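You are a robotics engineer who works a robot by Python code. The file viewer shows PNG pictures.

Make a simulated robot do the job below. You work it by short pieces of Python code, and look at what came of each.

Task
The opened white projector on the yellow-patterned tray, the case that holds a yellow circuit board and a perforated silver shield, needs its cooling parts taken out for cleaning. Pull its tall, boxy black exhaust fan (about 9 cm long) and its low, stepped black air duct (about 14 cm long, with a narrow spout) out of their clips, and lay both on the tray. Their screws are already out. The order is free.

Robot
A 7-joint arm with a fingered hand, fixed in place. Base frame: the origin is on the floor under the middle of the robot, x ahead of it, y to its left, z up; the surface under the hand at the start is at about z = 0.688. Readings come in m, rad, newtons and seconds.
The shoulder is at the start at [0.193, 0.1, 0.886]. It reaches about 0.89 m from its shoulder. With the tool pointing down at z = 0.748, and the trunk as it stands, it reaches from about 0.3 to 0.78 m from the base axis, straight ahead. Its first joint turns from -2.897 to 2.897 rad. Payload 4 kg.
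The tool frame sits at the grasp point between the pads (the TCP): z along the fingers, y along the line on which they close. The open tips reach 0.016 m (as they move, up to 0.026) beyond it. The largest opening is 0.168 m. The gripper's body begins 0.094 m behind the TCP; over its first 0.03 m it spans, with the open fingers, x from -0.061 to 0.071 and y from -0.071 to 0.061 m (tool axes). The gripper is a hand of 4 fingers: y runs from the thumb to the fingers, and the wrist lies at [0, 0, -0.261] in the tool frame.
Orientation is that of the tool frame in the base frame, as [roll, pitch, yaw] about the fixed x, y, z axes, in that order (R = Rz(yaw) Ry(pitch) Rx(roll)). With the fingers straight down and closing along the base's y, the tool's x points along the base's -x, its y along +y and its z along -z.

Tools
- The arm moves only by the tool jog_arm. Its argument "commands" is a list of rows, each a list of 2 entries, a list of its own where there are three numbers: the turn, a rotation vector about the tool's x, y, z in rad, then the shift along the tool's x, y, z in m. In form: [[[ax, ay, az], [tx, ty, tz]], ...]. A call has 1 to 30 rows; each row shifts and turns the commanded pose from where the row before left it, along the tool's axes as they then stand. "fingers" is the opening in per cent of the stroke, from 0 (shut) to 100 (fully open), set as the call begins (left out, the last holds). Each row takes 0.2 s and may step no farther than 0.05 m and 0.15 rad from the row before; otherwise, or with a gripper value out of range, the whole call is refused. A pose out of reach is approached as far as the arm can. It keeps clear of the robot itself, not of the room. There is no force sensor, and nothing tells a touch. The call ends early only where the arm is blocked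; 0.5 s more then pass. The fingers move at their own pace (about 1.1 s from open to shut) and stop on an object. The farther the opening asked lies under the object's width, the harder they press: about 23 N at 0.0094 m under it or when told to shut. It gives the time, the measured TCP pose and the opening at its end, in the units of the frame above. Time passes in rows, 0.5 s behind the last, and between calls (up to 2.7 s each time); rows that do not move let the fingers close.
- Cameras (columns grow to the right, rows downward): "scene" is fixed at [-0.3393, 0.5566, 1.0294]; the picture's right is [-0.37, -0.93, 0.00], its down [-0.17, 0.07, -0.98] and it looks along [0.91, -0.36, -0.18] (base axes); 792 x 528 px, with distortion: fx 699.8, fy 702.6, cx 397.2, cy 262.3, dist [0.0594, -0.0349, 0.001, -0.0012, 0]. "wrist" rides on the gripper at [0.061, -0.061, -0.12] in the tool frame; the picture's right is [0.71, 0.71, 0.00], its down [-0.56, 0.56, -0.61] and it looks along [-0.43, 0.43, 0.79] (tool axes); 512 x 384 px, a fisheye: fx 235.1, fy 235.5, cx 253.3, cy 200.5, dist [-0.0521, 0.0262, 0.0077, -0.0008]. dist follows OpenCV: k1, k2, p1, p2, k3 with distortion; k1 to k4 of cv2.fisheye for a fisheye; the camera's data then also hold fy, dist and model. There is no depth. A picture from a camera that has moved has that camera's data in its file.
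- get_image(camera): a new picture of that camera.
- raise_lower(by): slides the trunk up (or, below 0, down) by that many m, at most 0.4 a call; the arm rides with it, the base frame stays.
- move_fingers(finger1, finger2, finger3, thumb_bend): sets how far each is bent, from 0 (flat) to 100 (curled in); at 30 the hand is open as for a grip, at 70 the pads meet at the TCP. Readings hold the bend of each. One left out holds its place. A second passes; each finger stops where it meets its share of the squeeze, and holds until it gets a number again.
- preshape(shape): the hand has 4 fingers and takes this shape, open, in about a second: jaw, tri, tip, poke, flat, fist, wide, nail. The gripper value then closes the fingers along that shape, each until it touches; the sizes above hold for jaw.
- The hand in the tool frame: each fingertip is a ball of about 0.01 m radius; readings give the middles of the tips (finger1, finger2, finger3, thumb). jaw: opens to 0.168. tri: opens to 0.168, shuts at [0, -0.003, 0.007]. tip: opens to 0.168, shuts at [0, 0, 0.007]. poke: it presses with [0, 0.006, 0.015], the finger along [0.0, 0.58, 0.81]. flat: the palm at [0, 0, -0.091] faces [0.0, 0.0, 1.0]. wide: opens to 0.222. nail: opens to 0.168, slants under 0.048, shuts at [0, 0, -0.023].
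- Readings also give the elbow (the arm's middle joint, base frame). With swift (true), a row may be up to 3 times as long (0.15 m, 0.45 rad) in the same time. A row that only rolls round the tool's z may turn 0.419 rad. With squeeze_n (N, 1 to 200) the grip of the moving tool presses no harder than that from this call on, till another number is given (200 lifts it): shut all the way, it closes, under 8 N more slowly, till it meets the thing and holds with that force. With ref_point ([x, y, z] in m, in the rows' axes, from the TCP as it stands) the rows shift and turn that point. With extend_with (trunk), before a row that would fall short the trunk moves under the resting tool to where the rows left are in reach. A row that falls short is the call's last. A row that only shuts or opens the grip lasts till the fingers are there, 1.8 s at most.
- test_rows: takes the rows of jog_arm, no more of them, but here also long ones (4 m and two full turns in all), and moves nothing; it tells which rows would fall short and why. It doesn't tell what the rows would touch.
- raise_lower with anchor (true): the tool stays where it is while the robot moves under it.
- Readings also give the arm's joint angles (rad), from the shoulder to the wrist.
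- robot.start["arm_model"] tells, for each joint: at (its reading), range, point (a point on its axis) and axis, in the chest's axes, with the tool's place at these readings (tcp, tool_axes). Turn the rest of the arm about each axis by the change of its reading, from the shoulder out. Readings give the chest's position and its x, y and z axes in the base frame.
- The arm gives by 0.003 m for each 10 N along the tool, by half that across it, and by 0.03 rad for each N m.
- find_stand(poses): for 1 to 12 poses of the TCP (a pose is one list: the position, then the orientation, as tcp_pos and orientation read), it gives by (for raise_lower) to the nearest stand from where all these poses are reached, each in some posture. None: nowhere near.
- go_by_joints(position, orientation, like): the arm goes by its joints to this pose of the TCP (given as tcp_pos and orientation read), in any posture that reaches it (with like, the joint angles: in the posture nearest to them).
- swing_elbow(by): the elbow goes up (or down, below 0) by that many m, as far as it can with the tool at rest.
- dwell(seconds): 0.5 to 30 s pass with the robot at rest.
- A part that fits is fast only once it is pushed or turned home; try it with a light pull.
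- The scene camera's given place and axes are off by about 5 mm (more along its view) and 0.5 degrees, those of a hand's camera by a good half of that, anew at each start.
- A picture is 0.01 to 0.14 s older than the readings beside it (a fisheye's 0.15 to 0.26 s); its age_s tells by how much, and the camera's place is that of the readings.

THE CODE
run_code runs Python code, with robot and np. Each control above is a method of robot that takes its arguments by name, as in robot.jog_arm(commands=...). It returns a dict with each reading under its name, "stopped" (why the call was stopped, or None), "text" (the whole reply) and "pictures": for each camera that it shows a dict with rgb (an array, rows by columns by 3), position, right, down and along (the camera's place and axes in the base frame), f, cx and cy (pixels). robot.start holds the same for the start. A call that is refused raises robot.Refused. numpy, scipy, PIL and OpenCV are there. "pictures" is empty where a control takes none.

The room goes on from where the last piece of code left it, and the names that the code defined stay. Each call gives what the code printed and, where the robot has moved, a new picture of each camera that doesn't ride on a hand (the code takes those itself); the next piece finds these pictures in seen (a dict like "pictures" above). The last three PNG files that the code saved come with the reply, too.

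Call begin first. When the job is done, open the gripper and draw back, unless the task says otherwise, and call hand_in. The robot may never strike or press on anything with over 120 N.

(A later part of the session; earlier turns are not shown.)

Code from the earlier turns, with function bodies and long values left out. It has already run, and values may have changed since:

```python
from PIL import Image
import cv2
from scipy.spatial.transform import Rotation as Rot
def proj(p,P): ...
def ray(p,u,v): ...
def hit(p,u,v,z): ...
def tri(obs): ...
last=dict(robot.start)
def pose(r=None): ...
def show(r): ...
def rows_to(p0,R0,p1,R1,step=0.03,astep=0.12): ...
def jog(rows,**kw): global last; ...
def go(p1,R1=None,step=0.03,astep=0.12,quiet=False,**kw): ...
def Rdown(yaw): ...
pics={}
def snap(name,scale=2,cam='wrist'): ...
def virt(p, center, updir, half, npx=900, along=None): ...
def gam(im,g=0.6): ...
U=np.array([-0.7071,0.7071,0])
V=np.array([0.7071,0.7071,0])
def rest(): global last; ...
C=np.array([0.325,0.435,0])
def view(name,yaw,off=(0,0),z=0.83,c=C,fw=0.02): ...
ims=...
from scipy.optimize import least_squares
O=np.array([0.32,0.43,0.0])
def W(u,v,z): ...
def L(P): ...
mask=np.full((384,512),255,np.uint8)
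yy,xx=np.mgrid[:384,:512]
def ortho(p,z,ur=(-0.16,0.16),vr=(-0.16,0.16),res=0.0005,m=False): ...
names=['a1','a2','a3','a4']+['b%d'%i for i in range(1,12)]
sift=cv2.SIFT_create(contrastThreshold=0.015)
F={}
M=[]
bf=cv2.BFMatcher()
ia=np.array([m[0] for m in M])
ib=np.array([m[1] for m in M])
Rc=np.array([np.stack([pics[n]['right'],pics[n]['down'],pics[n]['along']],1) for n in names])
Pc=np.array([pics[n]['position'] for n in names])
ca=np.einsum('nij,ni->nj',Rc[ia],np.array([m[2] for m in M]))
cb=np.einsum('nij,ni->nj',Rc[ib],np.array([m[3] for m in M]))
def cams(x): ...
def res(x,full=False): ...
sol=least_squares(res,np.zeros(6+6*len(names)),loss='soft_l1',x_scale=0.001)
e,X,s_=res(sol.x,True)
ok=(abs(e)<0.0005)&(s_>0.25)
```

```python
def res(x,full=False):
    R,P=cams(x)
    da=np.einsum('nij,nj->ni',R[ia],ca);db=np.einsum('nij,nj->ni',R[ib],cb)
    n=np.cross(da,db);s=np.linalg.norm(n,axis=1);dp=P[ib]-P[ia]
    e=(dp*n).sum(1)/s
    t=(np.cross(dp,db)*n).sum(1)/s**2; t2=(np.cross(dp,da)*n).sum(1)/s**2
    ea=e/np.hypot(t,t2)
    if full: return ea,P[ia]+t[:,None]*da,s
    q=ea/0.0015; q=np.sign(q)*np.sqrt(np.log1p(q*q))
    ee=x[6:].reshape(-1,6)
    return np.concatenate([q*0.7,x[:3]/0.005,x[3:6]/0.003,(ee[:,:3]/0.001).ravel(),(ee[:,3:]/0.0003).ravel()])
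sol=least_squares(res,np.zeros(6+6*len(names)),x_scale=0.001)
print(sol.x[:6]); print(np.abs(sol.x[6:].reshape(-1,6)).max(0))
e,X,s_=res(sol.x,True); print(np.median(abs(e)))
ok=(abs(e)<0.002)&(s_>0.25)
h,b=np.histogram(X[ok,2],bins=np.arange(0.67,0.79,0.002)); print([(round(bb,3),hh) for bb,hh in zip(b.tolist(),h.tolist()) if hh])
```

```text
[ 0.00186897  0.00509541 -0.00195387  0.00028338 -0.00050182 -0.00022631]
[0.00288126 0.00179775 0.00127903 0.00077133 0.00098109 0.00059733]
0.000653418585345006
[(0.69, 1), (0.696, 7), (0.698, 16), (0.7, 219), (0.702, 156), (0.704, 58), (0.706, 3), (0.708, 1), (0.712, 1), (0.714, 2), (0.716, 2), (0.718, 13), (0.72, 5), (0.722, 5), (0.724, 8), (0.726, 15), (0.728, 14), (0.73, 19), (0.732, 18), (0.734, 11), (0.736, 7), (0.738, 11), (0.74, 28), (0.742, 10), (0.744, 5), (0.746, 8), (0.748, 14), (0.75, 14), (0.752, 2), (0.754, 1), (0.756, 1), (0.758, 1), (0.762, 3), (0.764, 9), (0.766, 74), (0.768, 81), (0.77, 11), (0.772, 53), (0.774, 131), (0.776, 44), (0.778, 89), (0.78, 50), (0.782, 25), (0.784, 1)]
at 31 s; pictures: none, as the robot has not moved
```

```python
Rr,Pr=cams(sol.x); mountR=Rot.from_rotvec(sol.x[:3]).as_matrix(); mountT=sol.x[3:6].copy()
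cp={}
for i,n in enumerate(names):
    q=dict(pics[n]); q['position']=Pr[i]; q['right'],q['down'],q['along']=Rr[i].T; cp[n]=q
def corr(p):
    q=dict(p);R=np.stack([p['right'],p['down'],p['along']],1); q['position']=p['position']+R@mountT; q['right'],q['down'],q['along']=(R@mountR).T; return q
def sweep(views,ur,vr,zs,res=0.0005,win=9,frac=0.6):
    best=None;cs=[];cols=[]
    for z in zs:
        ims=[];ms=[];raw=[]
        for p in views:
            im,m,_=ortho(p,z,ur,vr,res,True)
            g=np.log(cv2.cvtColor(im,cv2.COLOR_RGB2GRAY).astype(np.float32)+12)
            g=g-cv2.GaussianBlur(g,(0,0),3)
            g=g/np.sqrt(cv2.GaussianBlur(g*g,(0,0),4)+0.03**2)
            ims.append(g);ms.append(m>0);raw.append(im)
        ims=np.array(ims);ms=np.array(ms)
        mean=(ims*ms).sum(0)/np.maximum(ms.sum(0),1)
        c=(ims*ms).sum(0)**2-(ims**2*ms).sum(0); n=ms.sum(0)
        c=c/np.maximum(n*(n-1),12)
        cs.append(cv2.GaussianBlur(c.astype(np.float32),(0,0),win/4))
        cols.append(((np.array(raw)*ms[...,None]).sum(0)/np.maximum(n,1)[...,None]).astype(np.uint8))
    cs=np.array(cs);k=cs.argmax(0)
    col=np.take_along_axis(np.array(cols),k[None,...,None],0)[0]
    return zs[k],cs.max(0),col
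ur=(-0.13,0.08);vr=(-0.12,0.13)
H,Q,col=sweep([cp[n] for n in names[1:]],ur,vr,np.arange(0.696,0.792,0.0015))
def gridim(im,ur,vr,res,sc=2,step=0.01):
    im=cv2.resize(im,None,fx=sc,fy=sc,interpolation=cv2.INTER_CUBIC).copy()
    ov=im.copy()
    for u in np.arange(np.ceil(ur[0]/step)*step,ur[1],step):
        x=int((u-ur[0])/res*sc); cv2.line(ov,(x,0),(x,im.shape[0]),(0,255,255),1)
    for v in np.arange(np.ceil(vr[0]/step)*step,vr[1],step):
        y=int((v-vr[0])/res*sc); cv2.line(ov,(0,y),(im.shape[1],y),(0,255,255),1)
    im=cv2.addWeighted(im,0.8,ov,0.2,0)
    for u in np.arange(np.ceil(ur[0]/step)*step,ur[1],step):
        x=int((u-ur[0])/res*sc); cv2.putText(im,'%d'%round(u*1000),(x-10,12),0,0.38,(255,0,0),1)
    for v in np.arange(np.ceil(vr[0]/step)*step,vr[1],step):
        y=int((v-vr[0])/res*sc); cv2.putText(im,'%d'%round(v*1000),(0,y+4),0,0.38,(255,0,0),1)
    return im
def hcol(H,Q,thr=0.1,lo=0.696,hi=0.79):
    c=cv2.applyColorMap(np.clip((H-lo)/(hi-lo)*255,0,255).astype(np.uint8),cv2.COLORMAP_TURBO)[...,::-1].copy(); c[Q<thr]=0
    for z in np.arange(0.70,0.791,0.01):
        cc=cv2.applyColorMap(np.array([[np.clip((z-lo)/(hi-lo)*255,0,255)]],np.uint8),cv2.COLORMAP_TURBO)[0,0,::-1]
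        x=int((z-0.70)/0.01*36+30); c[-16:,x:x+36]=cc; cv2.putText(c,'%d'%round(z*1000),(x+4,c.shape[0]-4),0,0.35,(0,0,0),1)
    return c
Image.fromarray(gridim(gam(col),ur,vr,0.0005)).save('top.png')
Image.fromarray(gridim(hcol(H,Q),ur,vr,0.0005)).save('h.png')
```

```text
at 31 s; pictures: top.png, h.png
```

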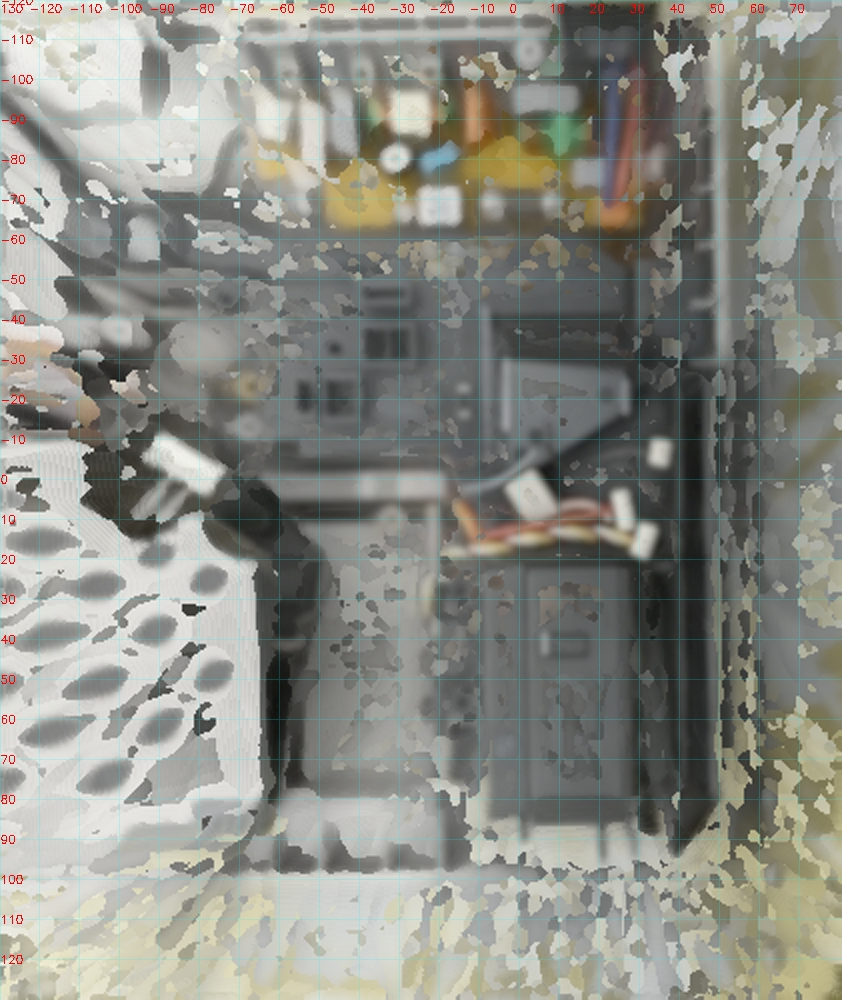

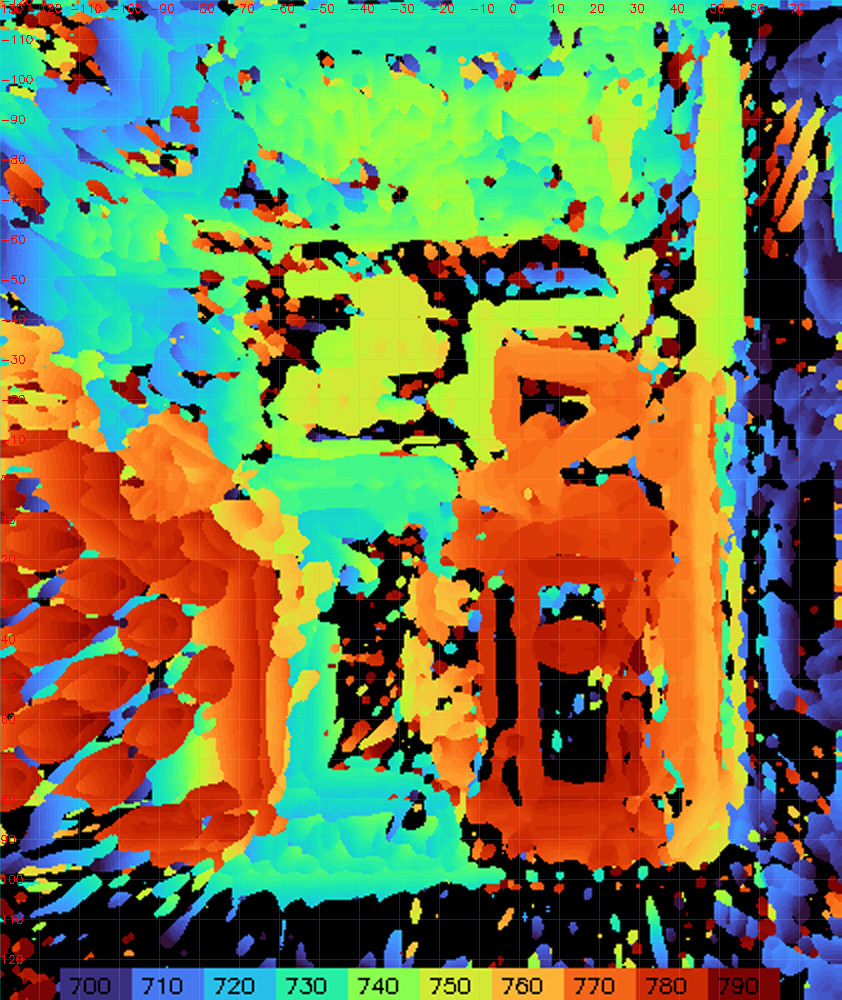

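```python
go(W(0.0,0.0,0.90),Rdown(45))
def mf(**k):
    global last
    last=robot.move_fingers(**k); print(last['bend'],last['fingertips'],last['width'],last['stopped']); return last
def shape(s):
    global last
    last=robot.preshape(shape=s); print(s,last['bend'],last['fingertips'],last['width'],last['stopped']); return last
def grip(pc,n=1,**kw):
    r=jog([[[0,0,0],[0,0,0]]]*n,fingers=pc,**kw); print(pc,r['bend'],r['fingertips'],r['width'],r['tcp_pos']); return r
crops=[]
def sc():
    p=robot.get_image(camera='scene')['pictures']['scene']; return p
mf(finger1=0,finger2=0,finger3=0,thumb_bend=0); crops.append(sc()['rgb'][60:360,80:440]); snap('flat0')
shape('tip'); crops.append(sc()['rgb'][60:360,80:440])
grip(40); crops.append(sc()['rgb'][60:360,80:440])
grip(22); crops.append(sc()['rgb'][60:360,80:440]); snap('tip22')
shape('nail'); grip(22); crops.append(sc()['rgb'][60:360,80:440])
shape('tri'); grip(22); crops.append(sc()['rgb'][60:360,80:440])
Image.fromarray(np.vstack([np.hstack(crops[:3]),np.hstack(crops[3:])])).resize((1620,900),Image.LANCZOS).save('shapes.png')
```

```text
t 33.4 pos [0.3199, 0.429, 0.9013] ori [-3.138, 0.0, -2.361] w 0.1678 bend [30.0, 30.0, 30.0, 30.0] stopped None
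[6.0, 6.0, 6.0, 0.0] [[0.1229, -0.0005, -0.0117], [0.0001, 0.1226, -0.0117], [-0.1225, 0.0, -0.0126], [0.0005, -0.1263, -0.0152]] 0.1609 None
tip [4.0, 29.0, 4.0, 30.0] [[0.124, -0.0006, -0.0135], [-0.0001, 0.094, 0.0057], [-0.1245, -0.0002, -0.0137], [0.0004, -0.0935, 0.0055]] 0.1671 None
40 [5.0, 54.0, 5.0, 54.0] [[0.1236, -0.0005, -0.0117], [-0.0005, 0.0418, 0.0071], [-0.1243, 0.0002, -0.0122], [-0.0001, -0.0429, 0.0057]] 0.0668 [0.3198, 0.4291, 0.901]
22 [5.0, 61.0, 5.0, 62.0] [[0.1241, -0.0008, -0.0136], [-0.0007, 0.0267, 0.0065], [-0.1234, 0.0002, -0.014], [-0.0006, -0.0279, 0.0072]] 0.0353 [0.3198, 0.4291, 0.901]
nail [5.0, 31.0, 5.0, 30.0] [[0.1241, -0.0008, -0.0136], [0.0, 0.0915, 0.0066], [-0.1234, 0.0002, -0.014], [-0.0003, -0.093, 0.0069]] 0.1677 None
22 [8.0, 69.0, 8.0, 45.0] [[0.1204, -0.0004, -0.0109], [0.0005, 0.0273, -0.0248], [-0.121, 0.0006, -0.0112], [0.0001, -0.0278, -0.0239]] 0.0372 [0.3198, 0.4291, 0.901]
tri [29.0, 31.0, 29.0, 30.0] [[0.095, 0.0003, 0.0065], [0.0001, 0.0928, 0.0074], [-0.0953, 0.0001, 0.0072], [0.0, -0.0908, 0.0083]] 0.1675 None
22 [61.0, 61.0, 61.0, 61.0] [[0.0279, 0.0, 0.0071], [-0.0001, 0.0283, 0.0056], [-0.0277, 0.0001, 0.0066], [-0.0003, -0.0276, 0.0065]] 0.0374 [0.3198, 0.4291, 0.901]
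at 46 s; pictures: scene, flat0.png, tip22.png, shapes.png
```

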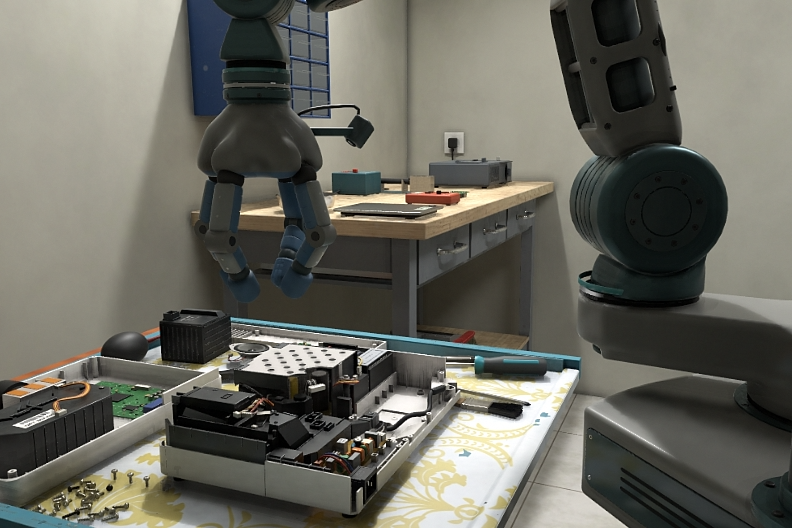

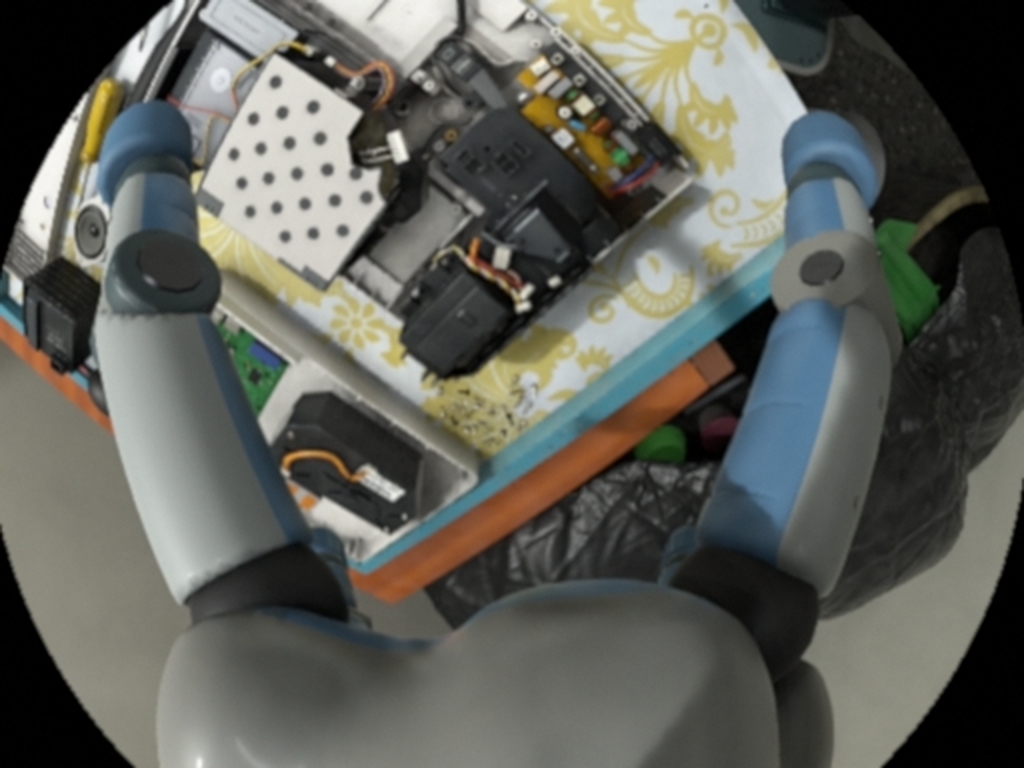

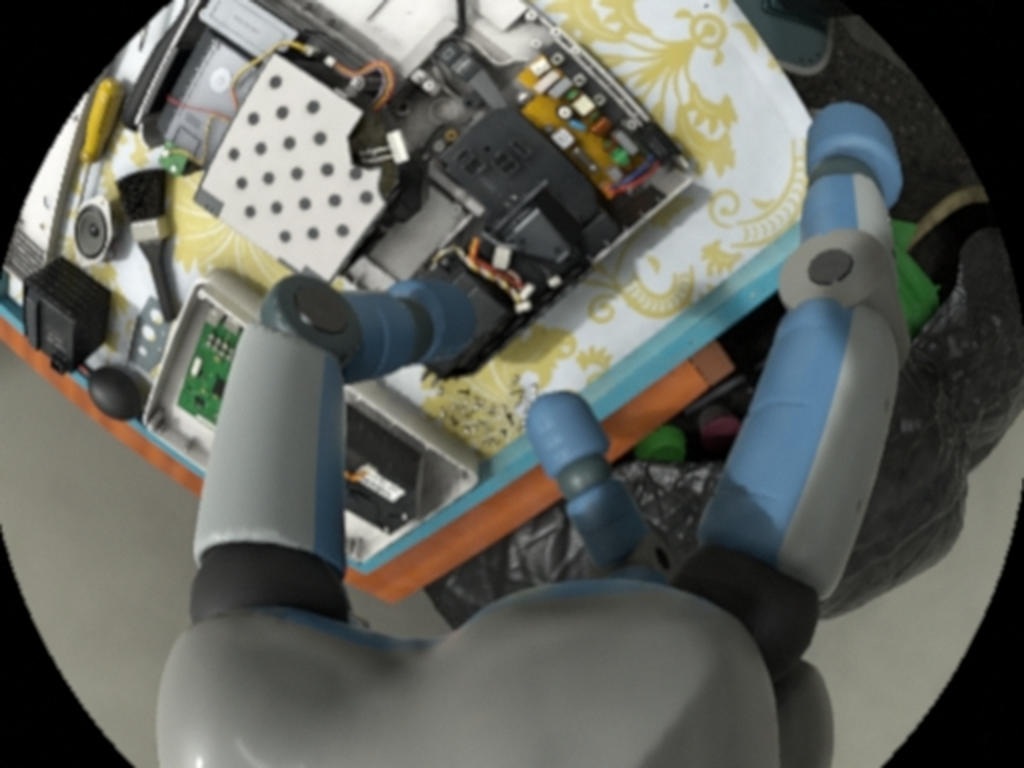

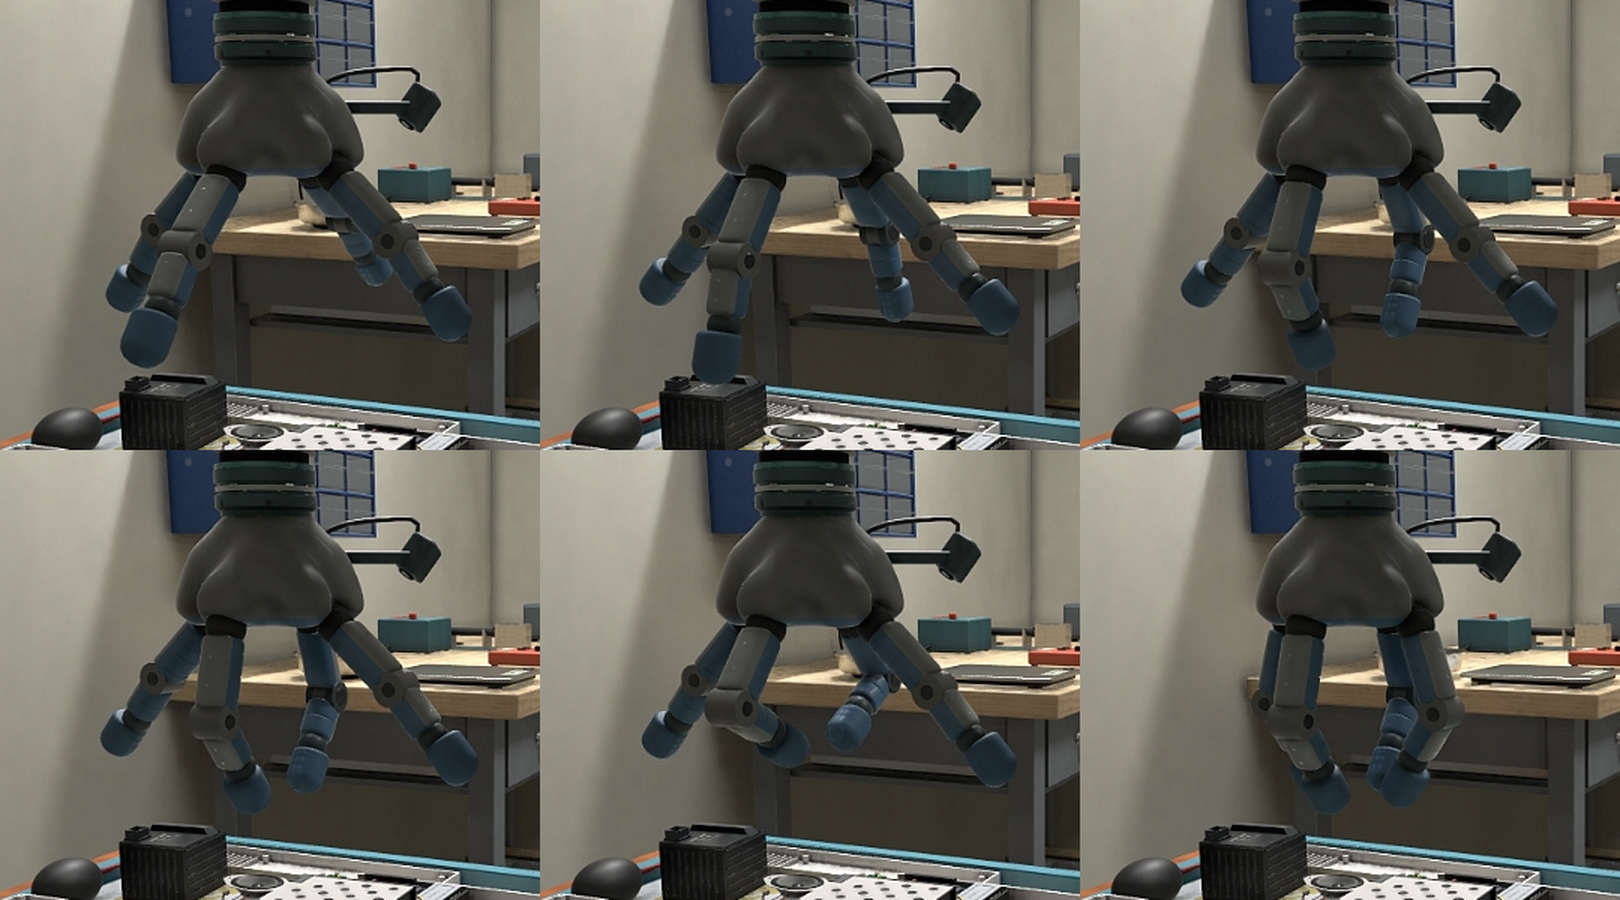

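```python
shape('wide'); grip(100)
def oview(name,yaw,target,back,z=0.805,half=0.075):
    f=Rot.from_euler('z',yaw,degrees=True).apply(V)
    t=np.array(target); P=t-f*back; P[2]=z
    p0,_=pose()
    go(P,Rdown(yaw)); rest(); p=corr(snap(name,0)); cp[name]=p
    Image.fromarray(gam(virt(p,t,[0,0,1],half,1000),0.55)).save(name+'.png')
go(W(0.0,0.0,0.85),Rdown(90))
oview('o1',90,W(0.01,0.02,0.755),0.07,half=0.09)
oview('o2',0,W(-0.02,-0.02,0.75),0.06,half=0.09)
oview('o3',-90,W(0.0,0.02,0.755),0.05,half=0.09)
```

```text
wide [9.0, 10.0, 9.0, 11.0] [[0.119, 0.0001, -0.0097], [0.0001, 0.1187, -0.0088], [-0.1189, 0.0005, -0.0095], [0.0002, -0.1213, -0.0103]] 0.2218 None
100 [7.0, 7.0, 7.0, 9.0] [[0.1224, 0.0001, -0.0105], [-0.0003, 0.1211, -0.0108], [-0.1216, 0.0003, -0.0112], [0.0007, -0.1219, -0.0113]] 0.2218 [0.3198, 0.4291, 0.901]
t 48.9 pos [0.3206, 0.4316, 0.85] ori [-3.14, 0.004, -1.566] w 0.2218 bend [7.0, 9.0, 7.0, 9.0] stopped None
t 49.8 pos [0.3754, 0.4018, 0.8059] ori [3.138, 0.003, -1.578] w 0.2218 bend [7.0, 9.0, 7.0, 9.0] stopped None
t 53.7 pos [0.2775, 0.3573, 0.8028] ori [-3.141, 0.0, -3.139] w 0.2218 bend [7.0, 9.0, 7.0, 9.0] stopped None
t 57.4 pos [0.2986, 0.4799, 0.804] ori [-3.14, 0.008, 1.572] w 0.2218 bend [7.0, 9.0, 7.0, 9.0] stopped None
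at 58 s; pictures: scene, o1.png, o2.png, o3.png
```

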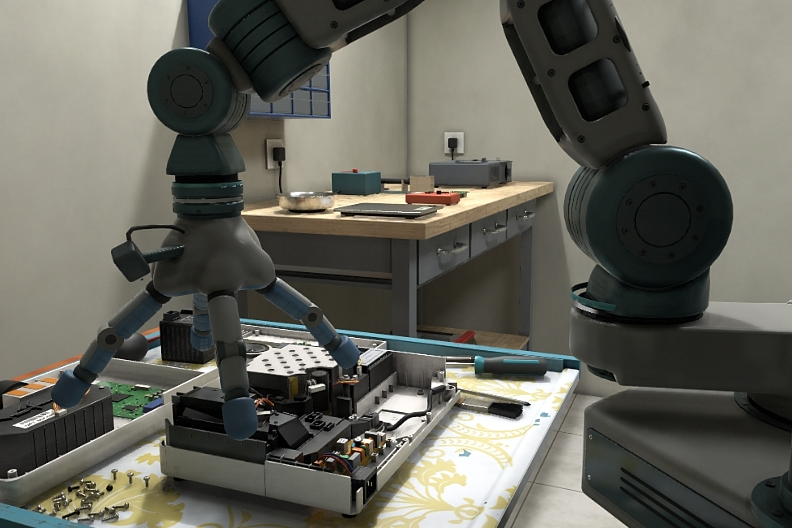

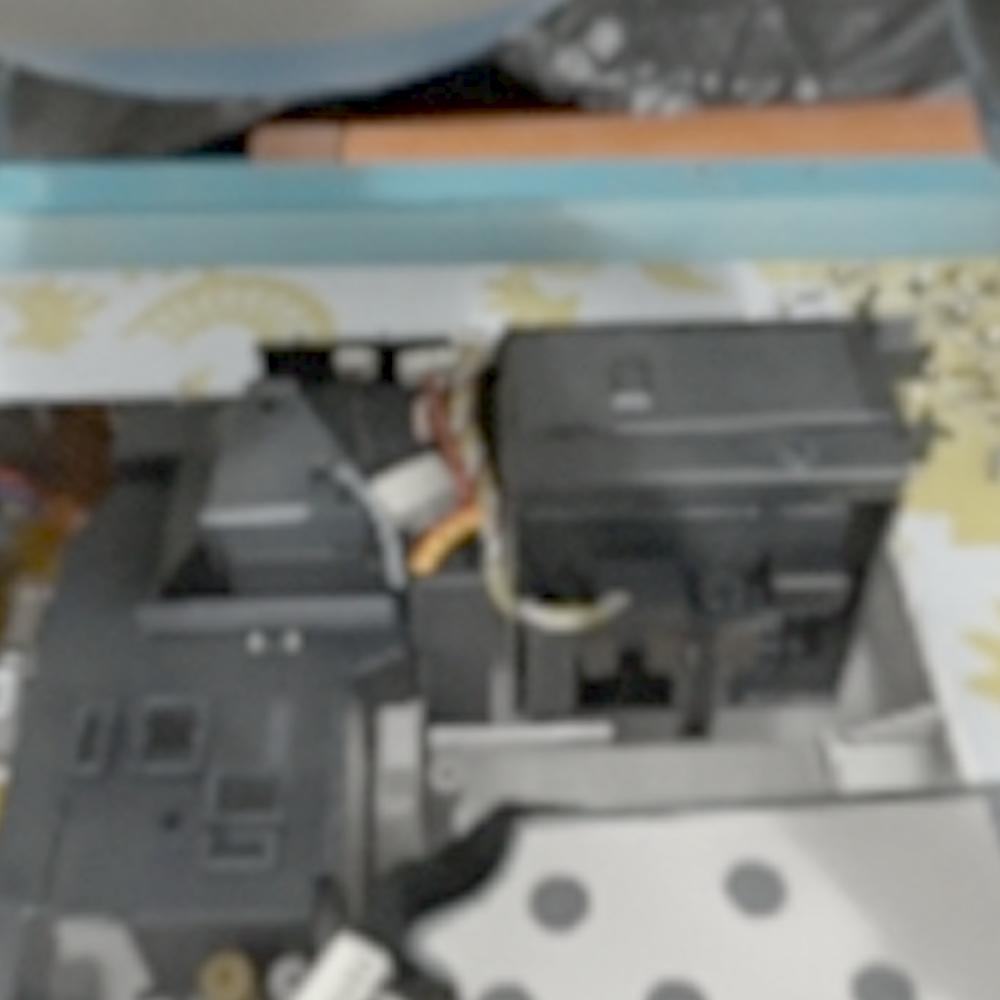

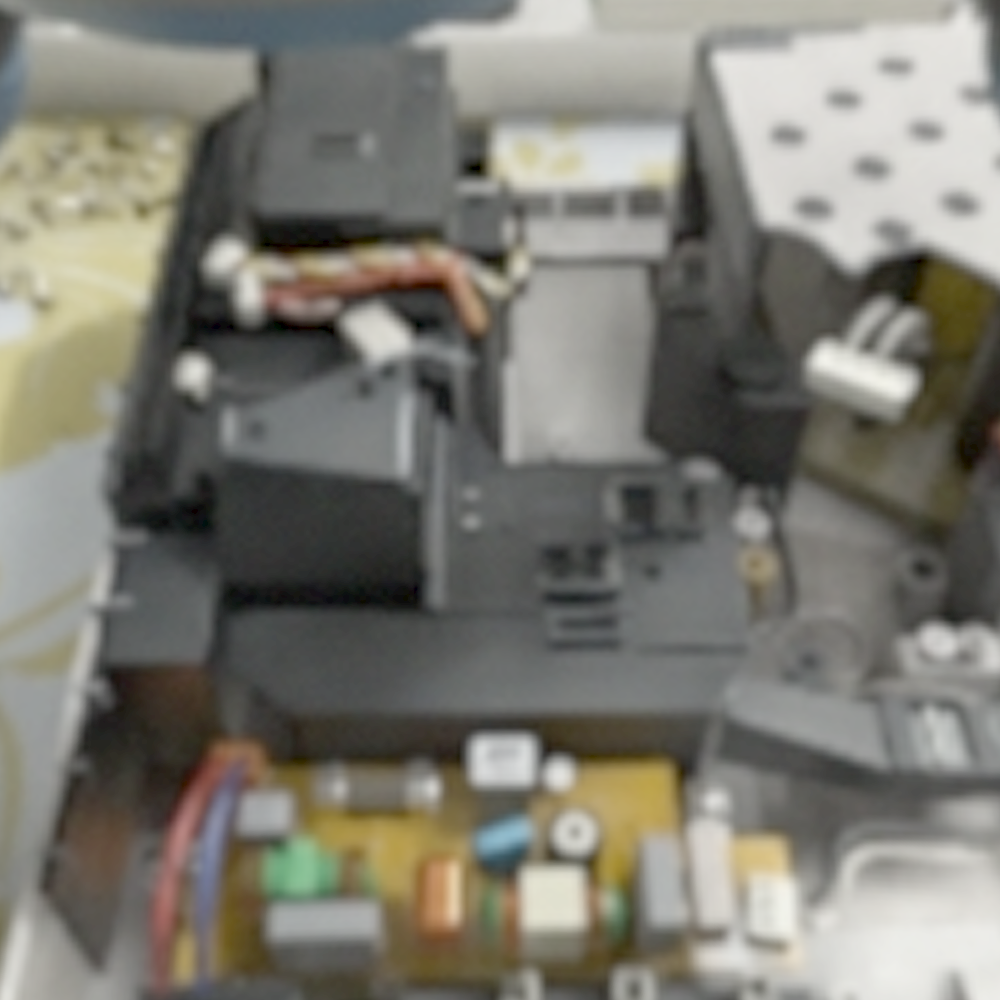

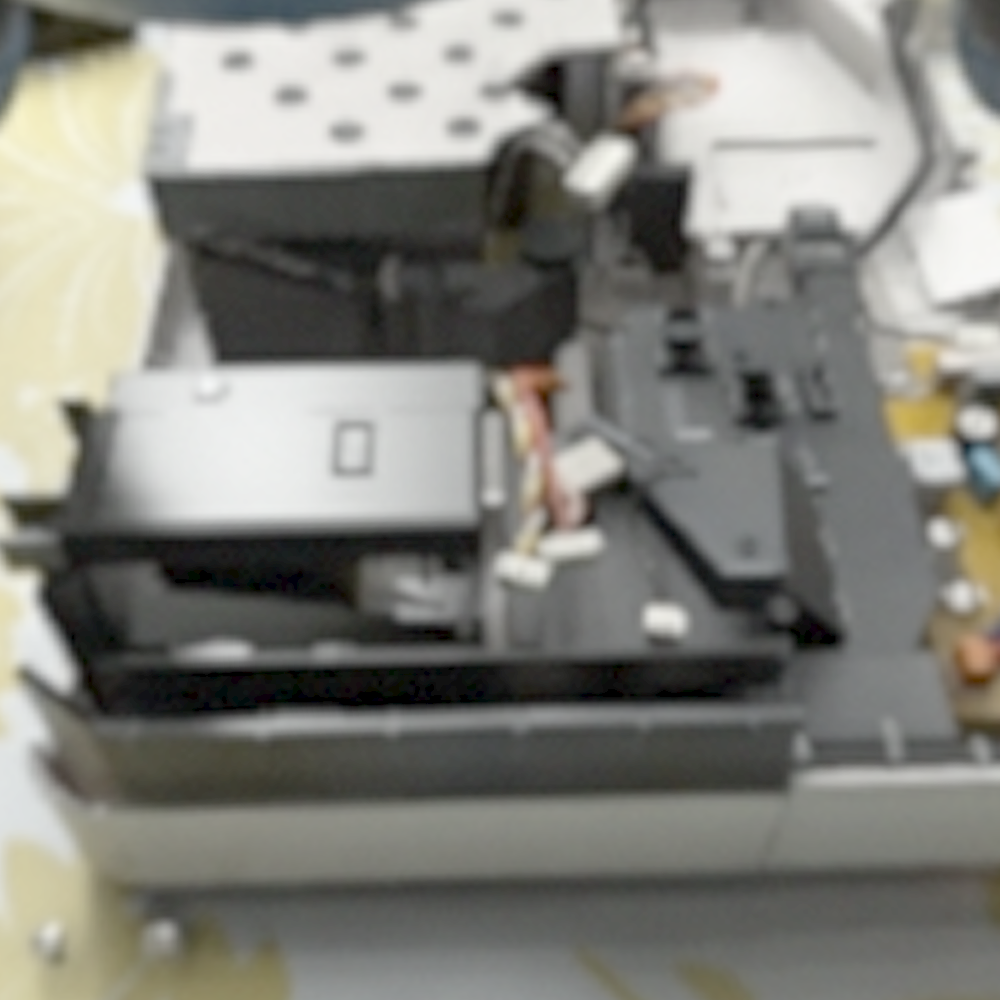

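```python
go(W(0.0,0.04,0.83),Rdown(-135))
oview('o4',-180,W(0.0,0.04,0.755),0.07,half=0.08)
go(W(0.0,0.08,0.88),Rdown(-135))
go(W(-0.03,0.05,0.90),Rdown(-45))
ss=[sc() for i in range(4)]
S=dict(ss[0]); S['rgb']=np.mean([q['rgb'] for q in ss],0).astype(np.uint8)
Image.fromarray(gam(S['rgb'][360:510,150:400],0.5)).resize((1750,1050),Image.BICUBIC).save('s.png')
for nm,P in dict(fanA=W(0.03,0.021,0.78),fanB=W(0.03,0.086,0.78),fanC=W(-0.008,0.021,0.78),fanD=W(-0.008,0.08,0.78),wedge=W(0.028,-0.027,0.768),wedge2=W(-0.003,-0.03,0.768)).items():
    print(nm,((proj(S,P)-[150,360]+0.5)*7).round())
```

```text
t 59.7 pos [0.3484, 0.4595, 0.8308] ori [-3.133, 0.0, 0.78] w 0.2218 bend [7.0, 9.0, 7.0, 9.0] stopped None
t 61.4 pos [0.3966, 0.5084, 0.803] ori [3.138, 0.0, 0.002] w 0.2218 bend [7.0, 9.0, 7.0, 9.0] stopped None
t 63.8 pos [0.376, 0.4859, 0.8783] ori [3.138, -0.008, 0.79] w 0.2218 bend [7.0, 9.0, 7.0, 9.0] stopped None
t 66.9 pos [0.3788, 0.4456, 0.9043] ori [-3.14, -0.006, 2.356] w 0.2218 bend [7.0, 9.0, 7.0, 9.0] stopped None
fanA [592. 269.]
fanB [210. 204.]
fanC [753. 178.]
fanD [417. 124.]
wedge [902. 401.]
wedge2 [1043.  323.]
at 67 s; pictures: scene, o4.png, s.png
```

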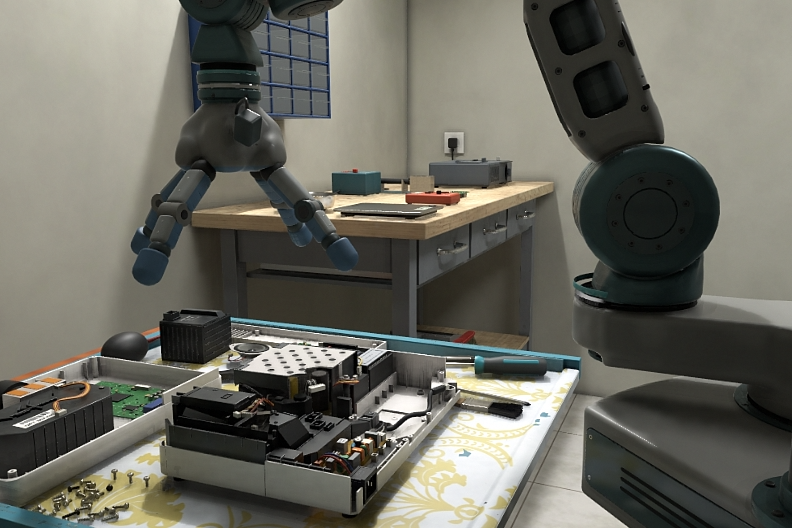

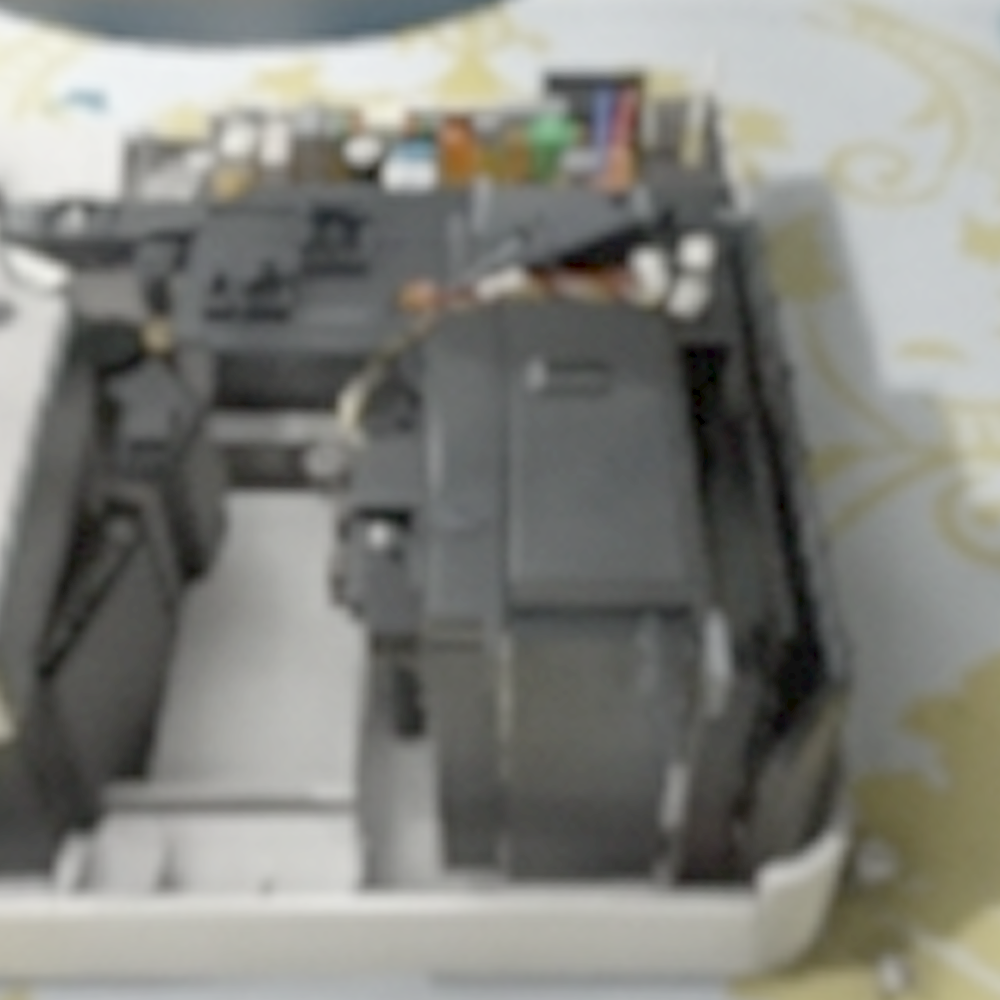

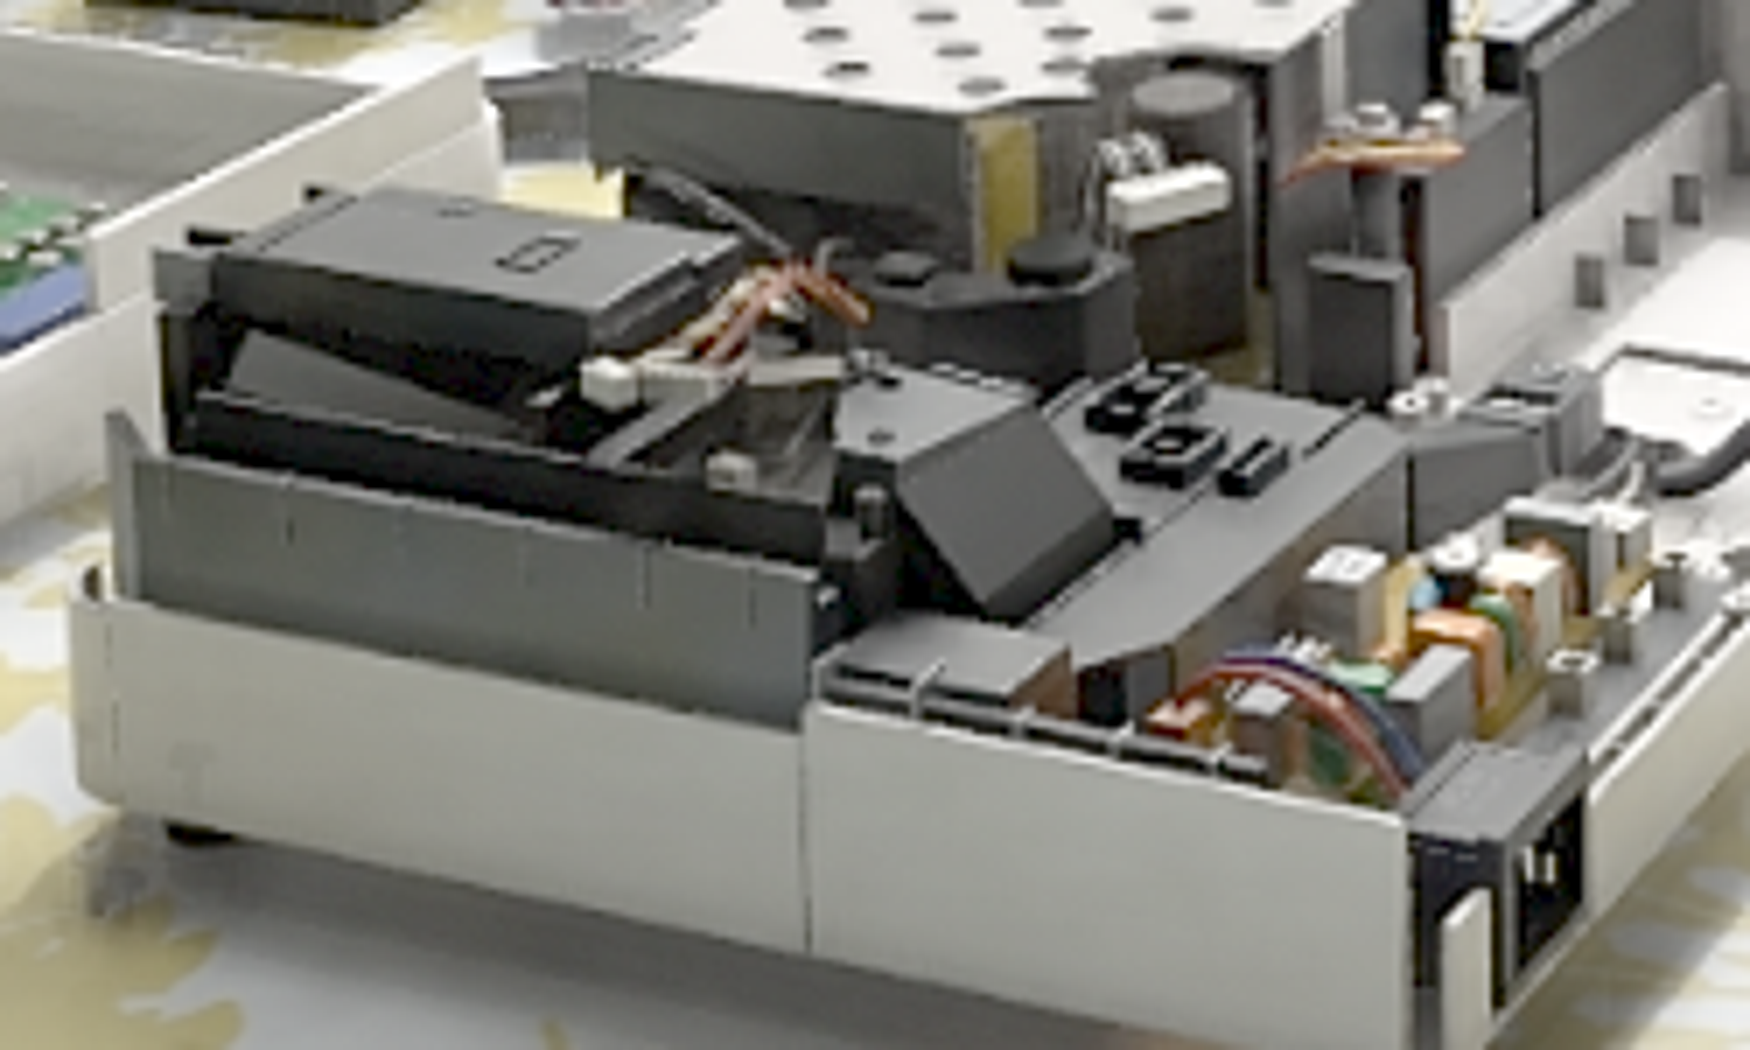

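```python
def tview(name,yaw,tilt,target,z=0.84,back=0.0,side=0):
    Rz=Rot.from_euler('z',yaw,degrees=True); f=Rz.apply(V); rt=Rz.apply(U)
    R=(Rot.from_rotvec(f*np.radians(side))*Rot.from_rotvec(rt*np.radians(tilt))).as_matrix()@Rdown(yaw)
    P=np.array(target)-f*back; P[2]=z
    go(P,R); rest(); p=snap(name,0); print(name,p['position'],p['along']); return p
T0=W(-0.02,-0.02,0.75)
tview('t1',0,20,T0,back=0.0)
tview('t2',0,-20,T0,back=0.03)
tview('t3',-90,20,T0,back=0.0)
tview('t4',-90,-20,T0,back=0.03)
tview('t5',-180,20,T0,back=0.0)
tview('t6',-180,-20,T0,back=0.03)
go(W(0,0,0.87),Rdown(-135))
for i,n in enumerate(('t1','t2','t5')):
    Image.fromarray(gam(virt(corr(pics[n]),W(-0.035,-0.035,0.745),[0,0,1] if abs(pics[n]['along'][2])<0.9 else -V,0.085,1000),0.55)).save(f'v{i}.png')
```

```text
t 68.9 pos [0.3184, 0.4008, 0.8392] ori [-2.881, -0.245, 3.102] w 0.2218 bend [7.0, 9.0, 7.0, 9.0] stopped None
t1 [0.2895 0.3735 0.9832] [ 0.2193  0.2095 -0.9529]
t 70.9 pos [0.2985, 0.3822, 0.84] ori [2.885, 0.247, 3.11] w 0.2218 bend [7.0, 9.0, 7.0, 9.0] stopped None
t2 [0.2125 0.2948 0.9236] [ 0.5978  0.6009 -0.5307]
t 74.9 pos [0.3208, 0.4001, 0.8393] ori [-2.893, -0.244, 1.534] w 0.2218 bend [7.0, 9.0, 7.0, 9.0] stopped None
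t3 [0.291  0.4279 0.9821] [ 0.2176 -0.2199 -0.951 ]
t 77.0 pos [0.2991, 0.4231, 0.8398] ori [2.891, 0.242, 1.541] w 0.2218 bend [7.0, 9.0, 7.0, 9.0] stopped None
t4 [0.2099 0.5092 0.9243] [ 0.6011 -0.5966 -0.5317]
t 80.9 pos [0.3203, 0.3999, 0.8393] ori [-2.891, -0.243, -0.028] w 0.2218 bend [7.0, 9.0, 7.0, 9.0] stopped None
t5 [0.349  0.4284 0.982 ] [-0.2185 -0.2179 -0.9512]
t 83.0 pos [0.3435, 0.4225, 0.8417] ori [2.887, 0.248, -0.026] w 0.2218 bend [7.0, 9.0, 7.0, 9.0] stopped None
t6 [0.4288 0.5095 0.9241] [-0.5972 -0.6033 -0.5286]
t 85.4 pos [0.3198, 0.4302, 0.8703] ori [3.136, -0.005, 0.782] w 0.2218 bend [7.0, 9.0, 7.0, 9.0] stopped None
at 85 s; pictures: scene, v0.png, v1.png, v2.png
```

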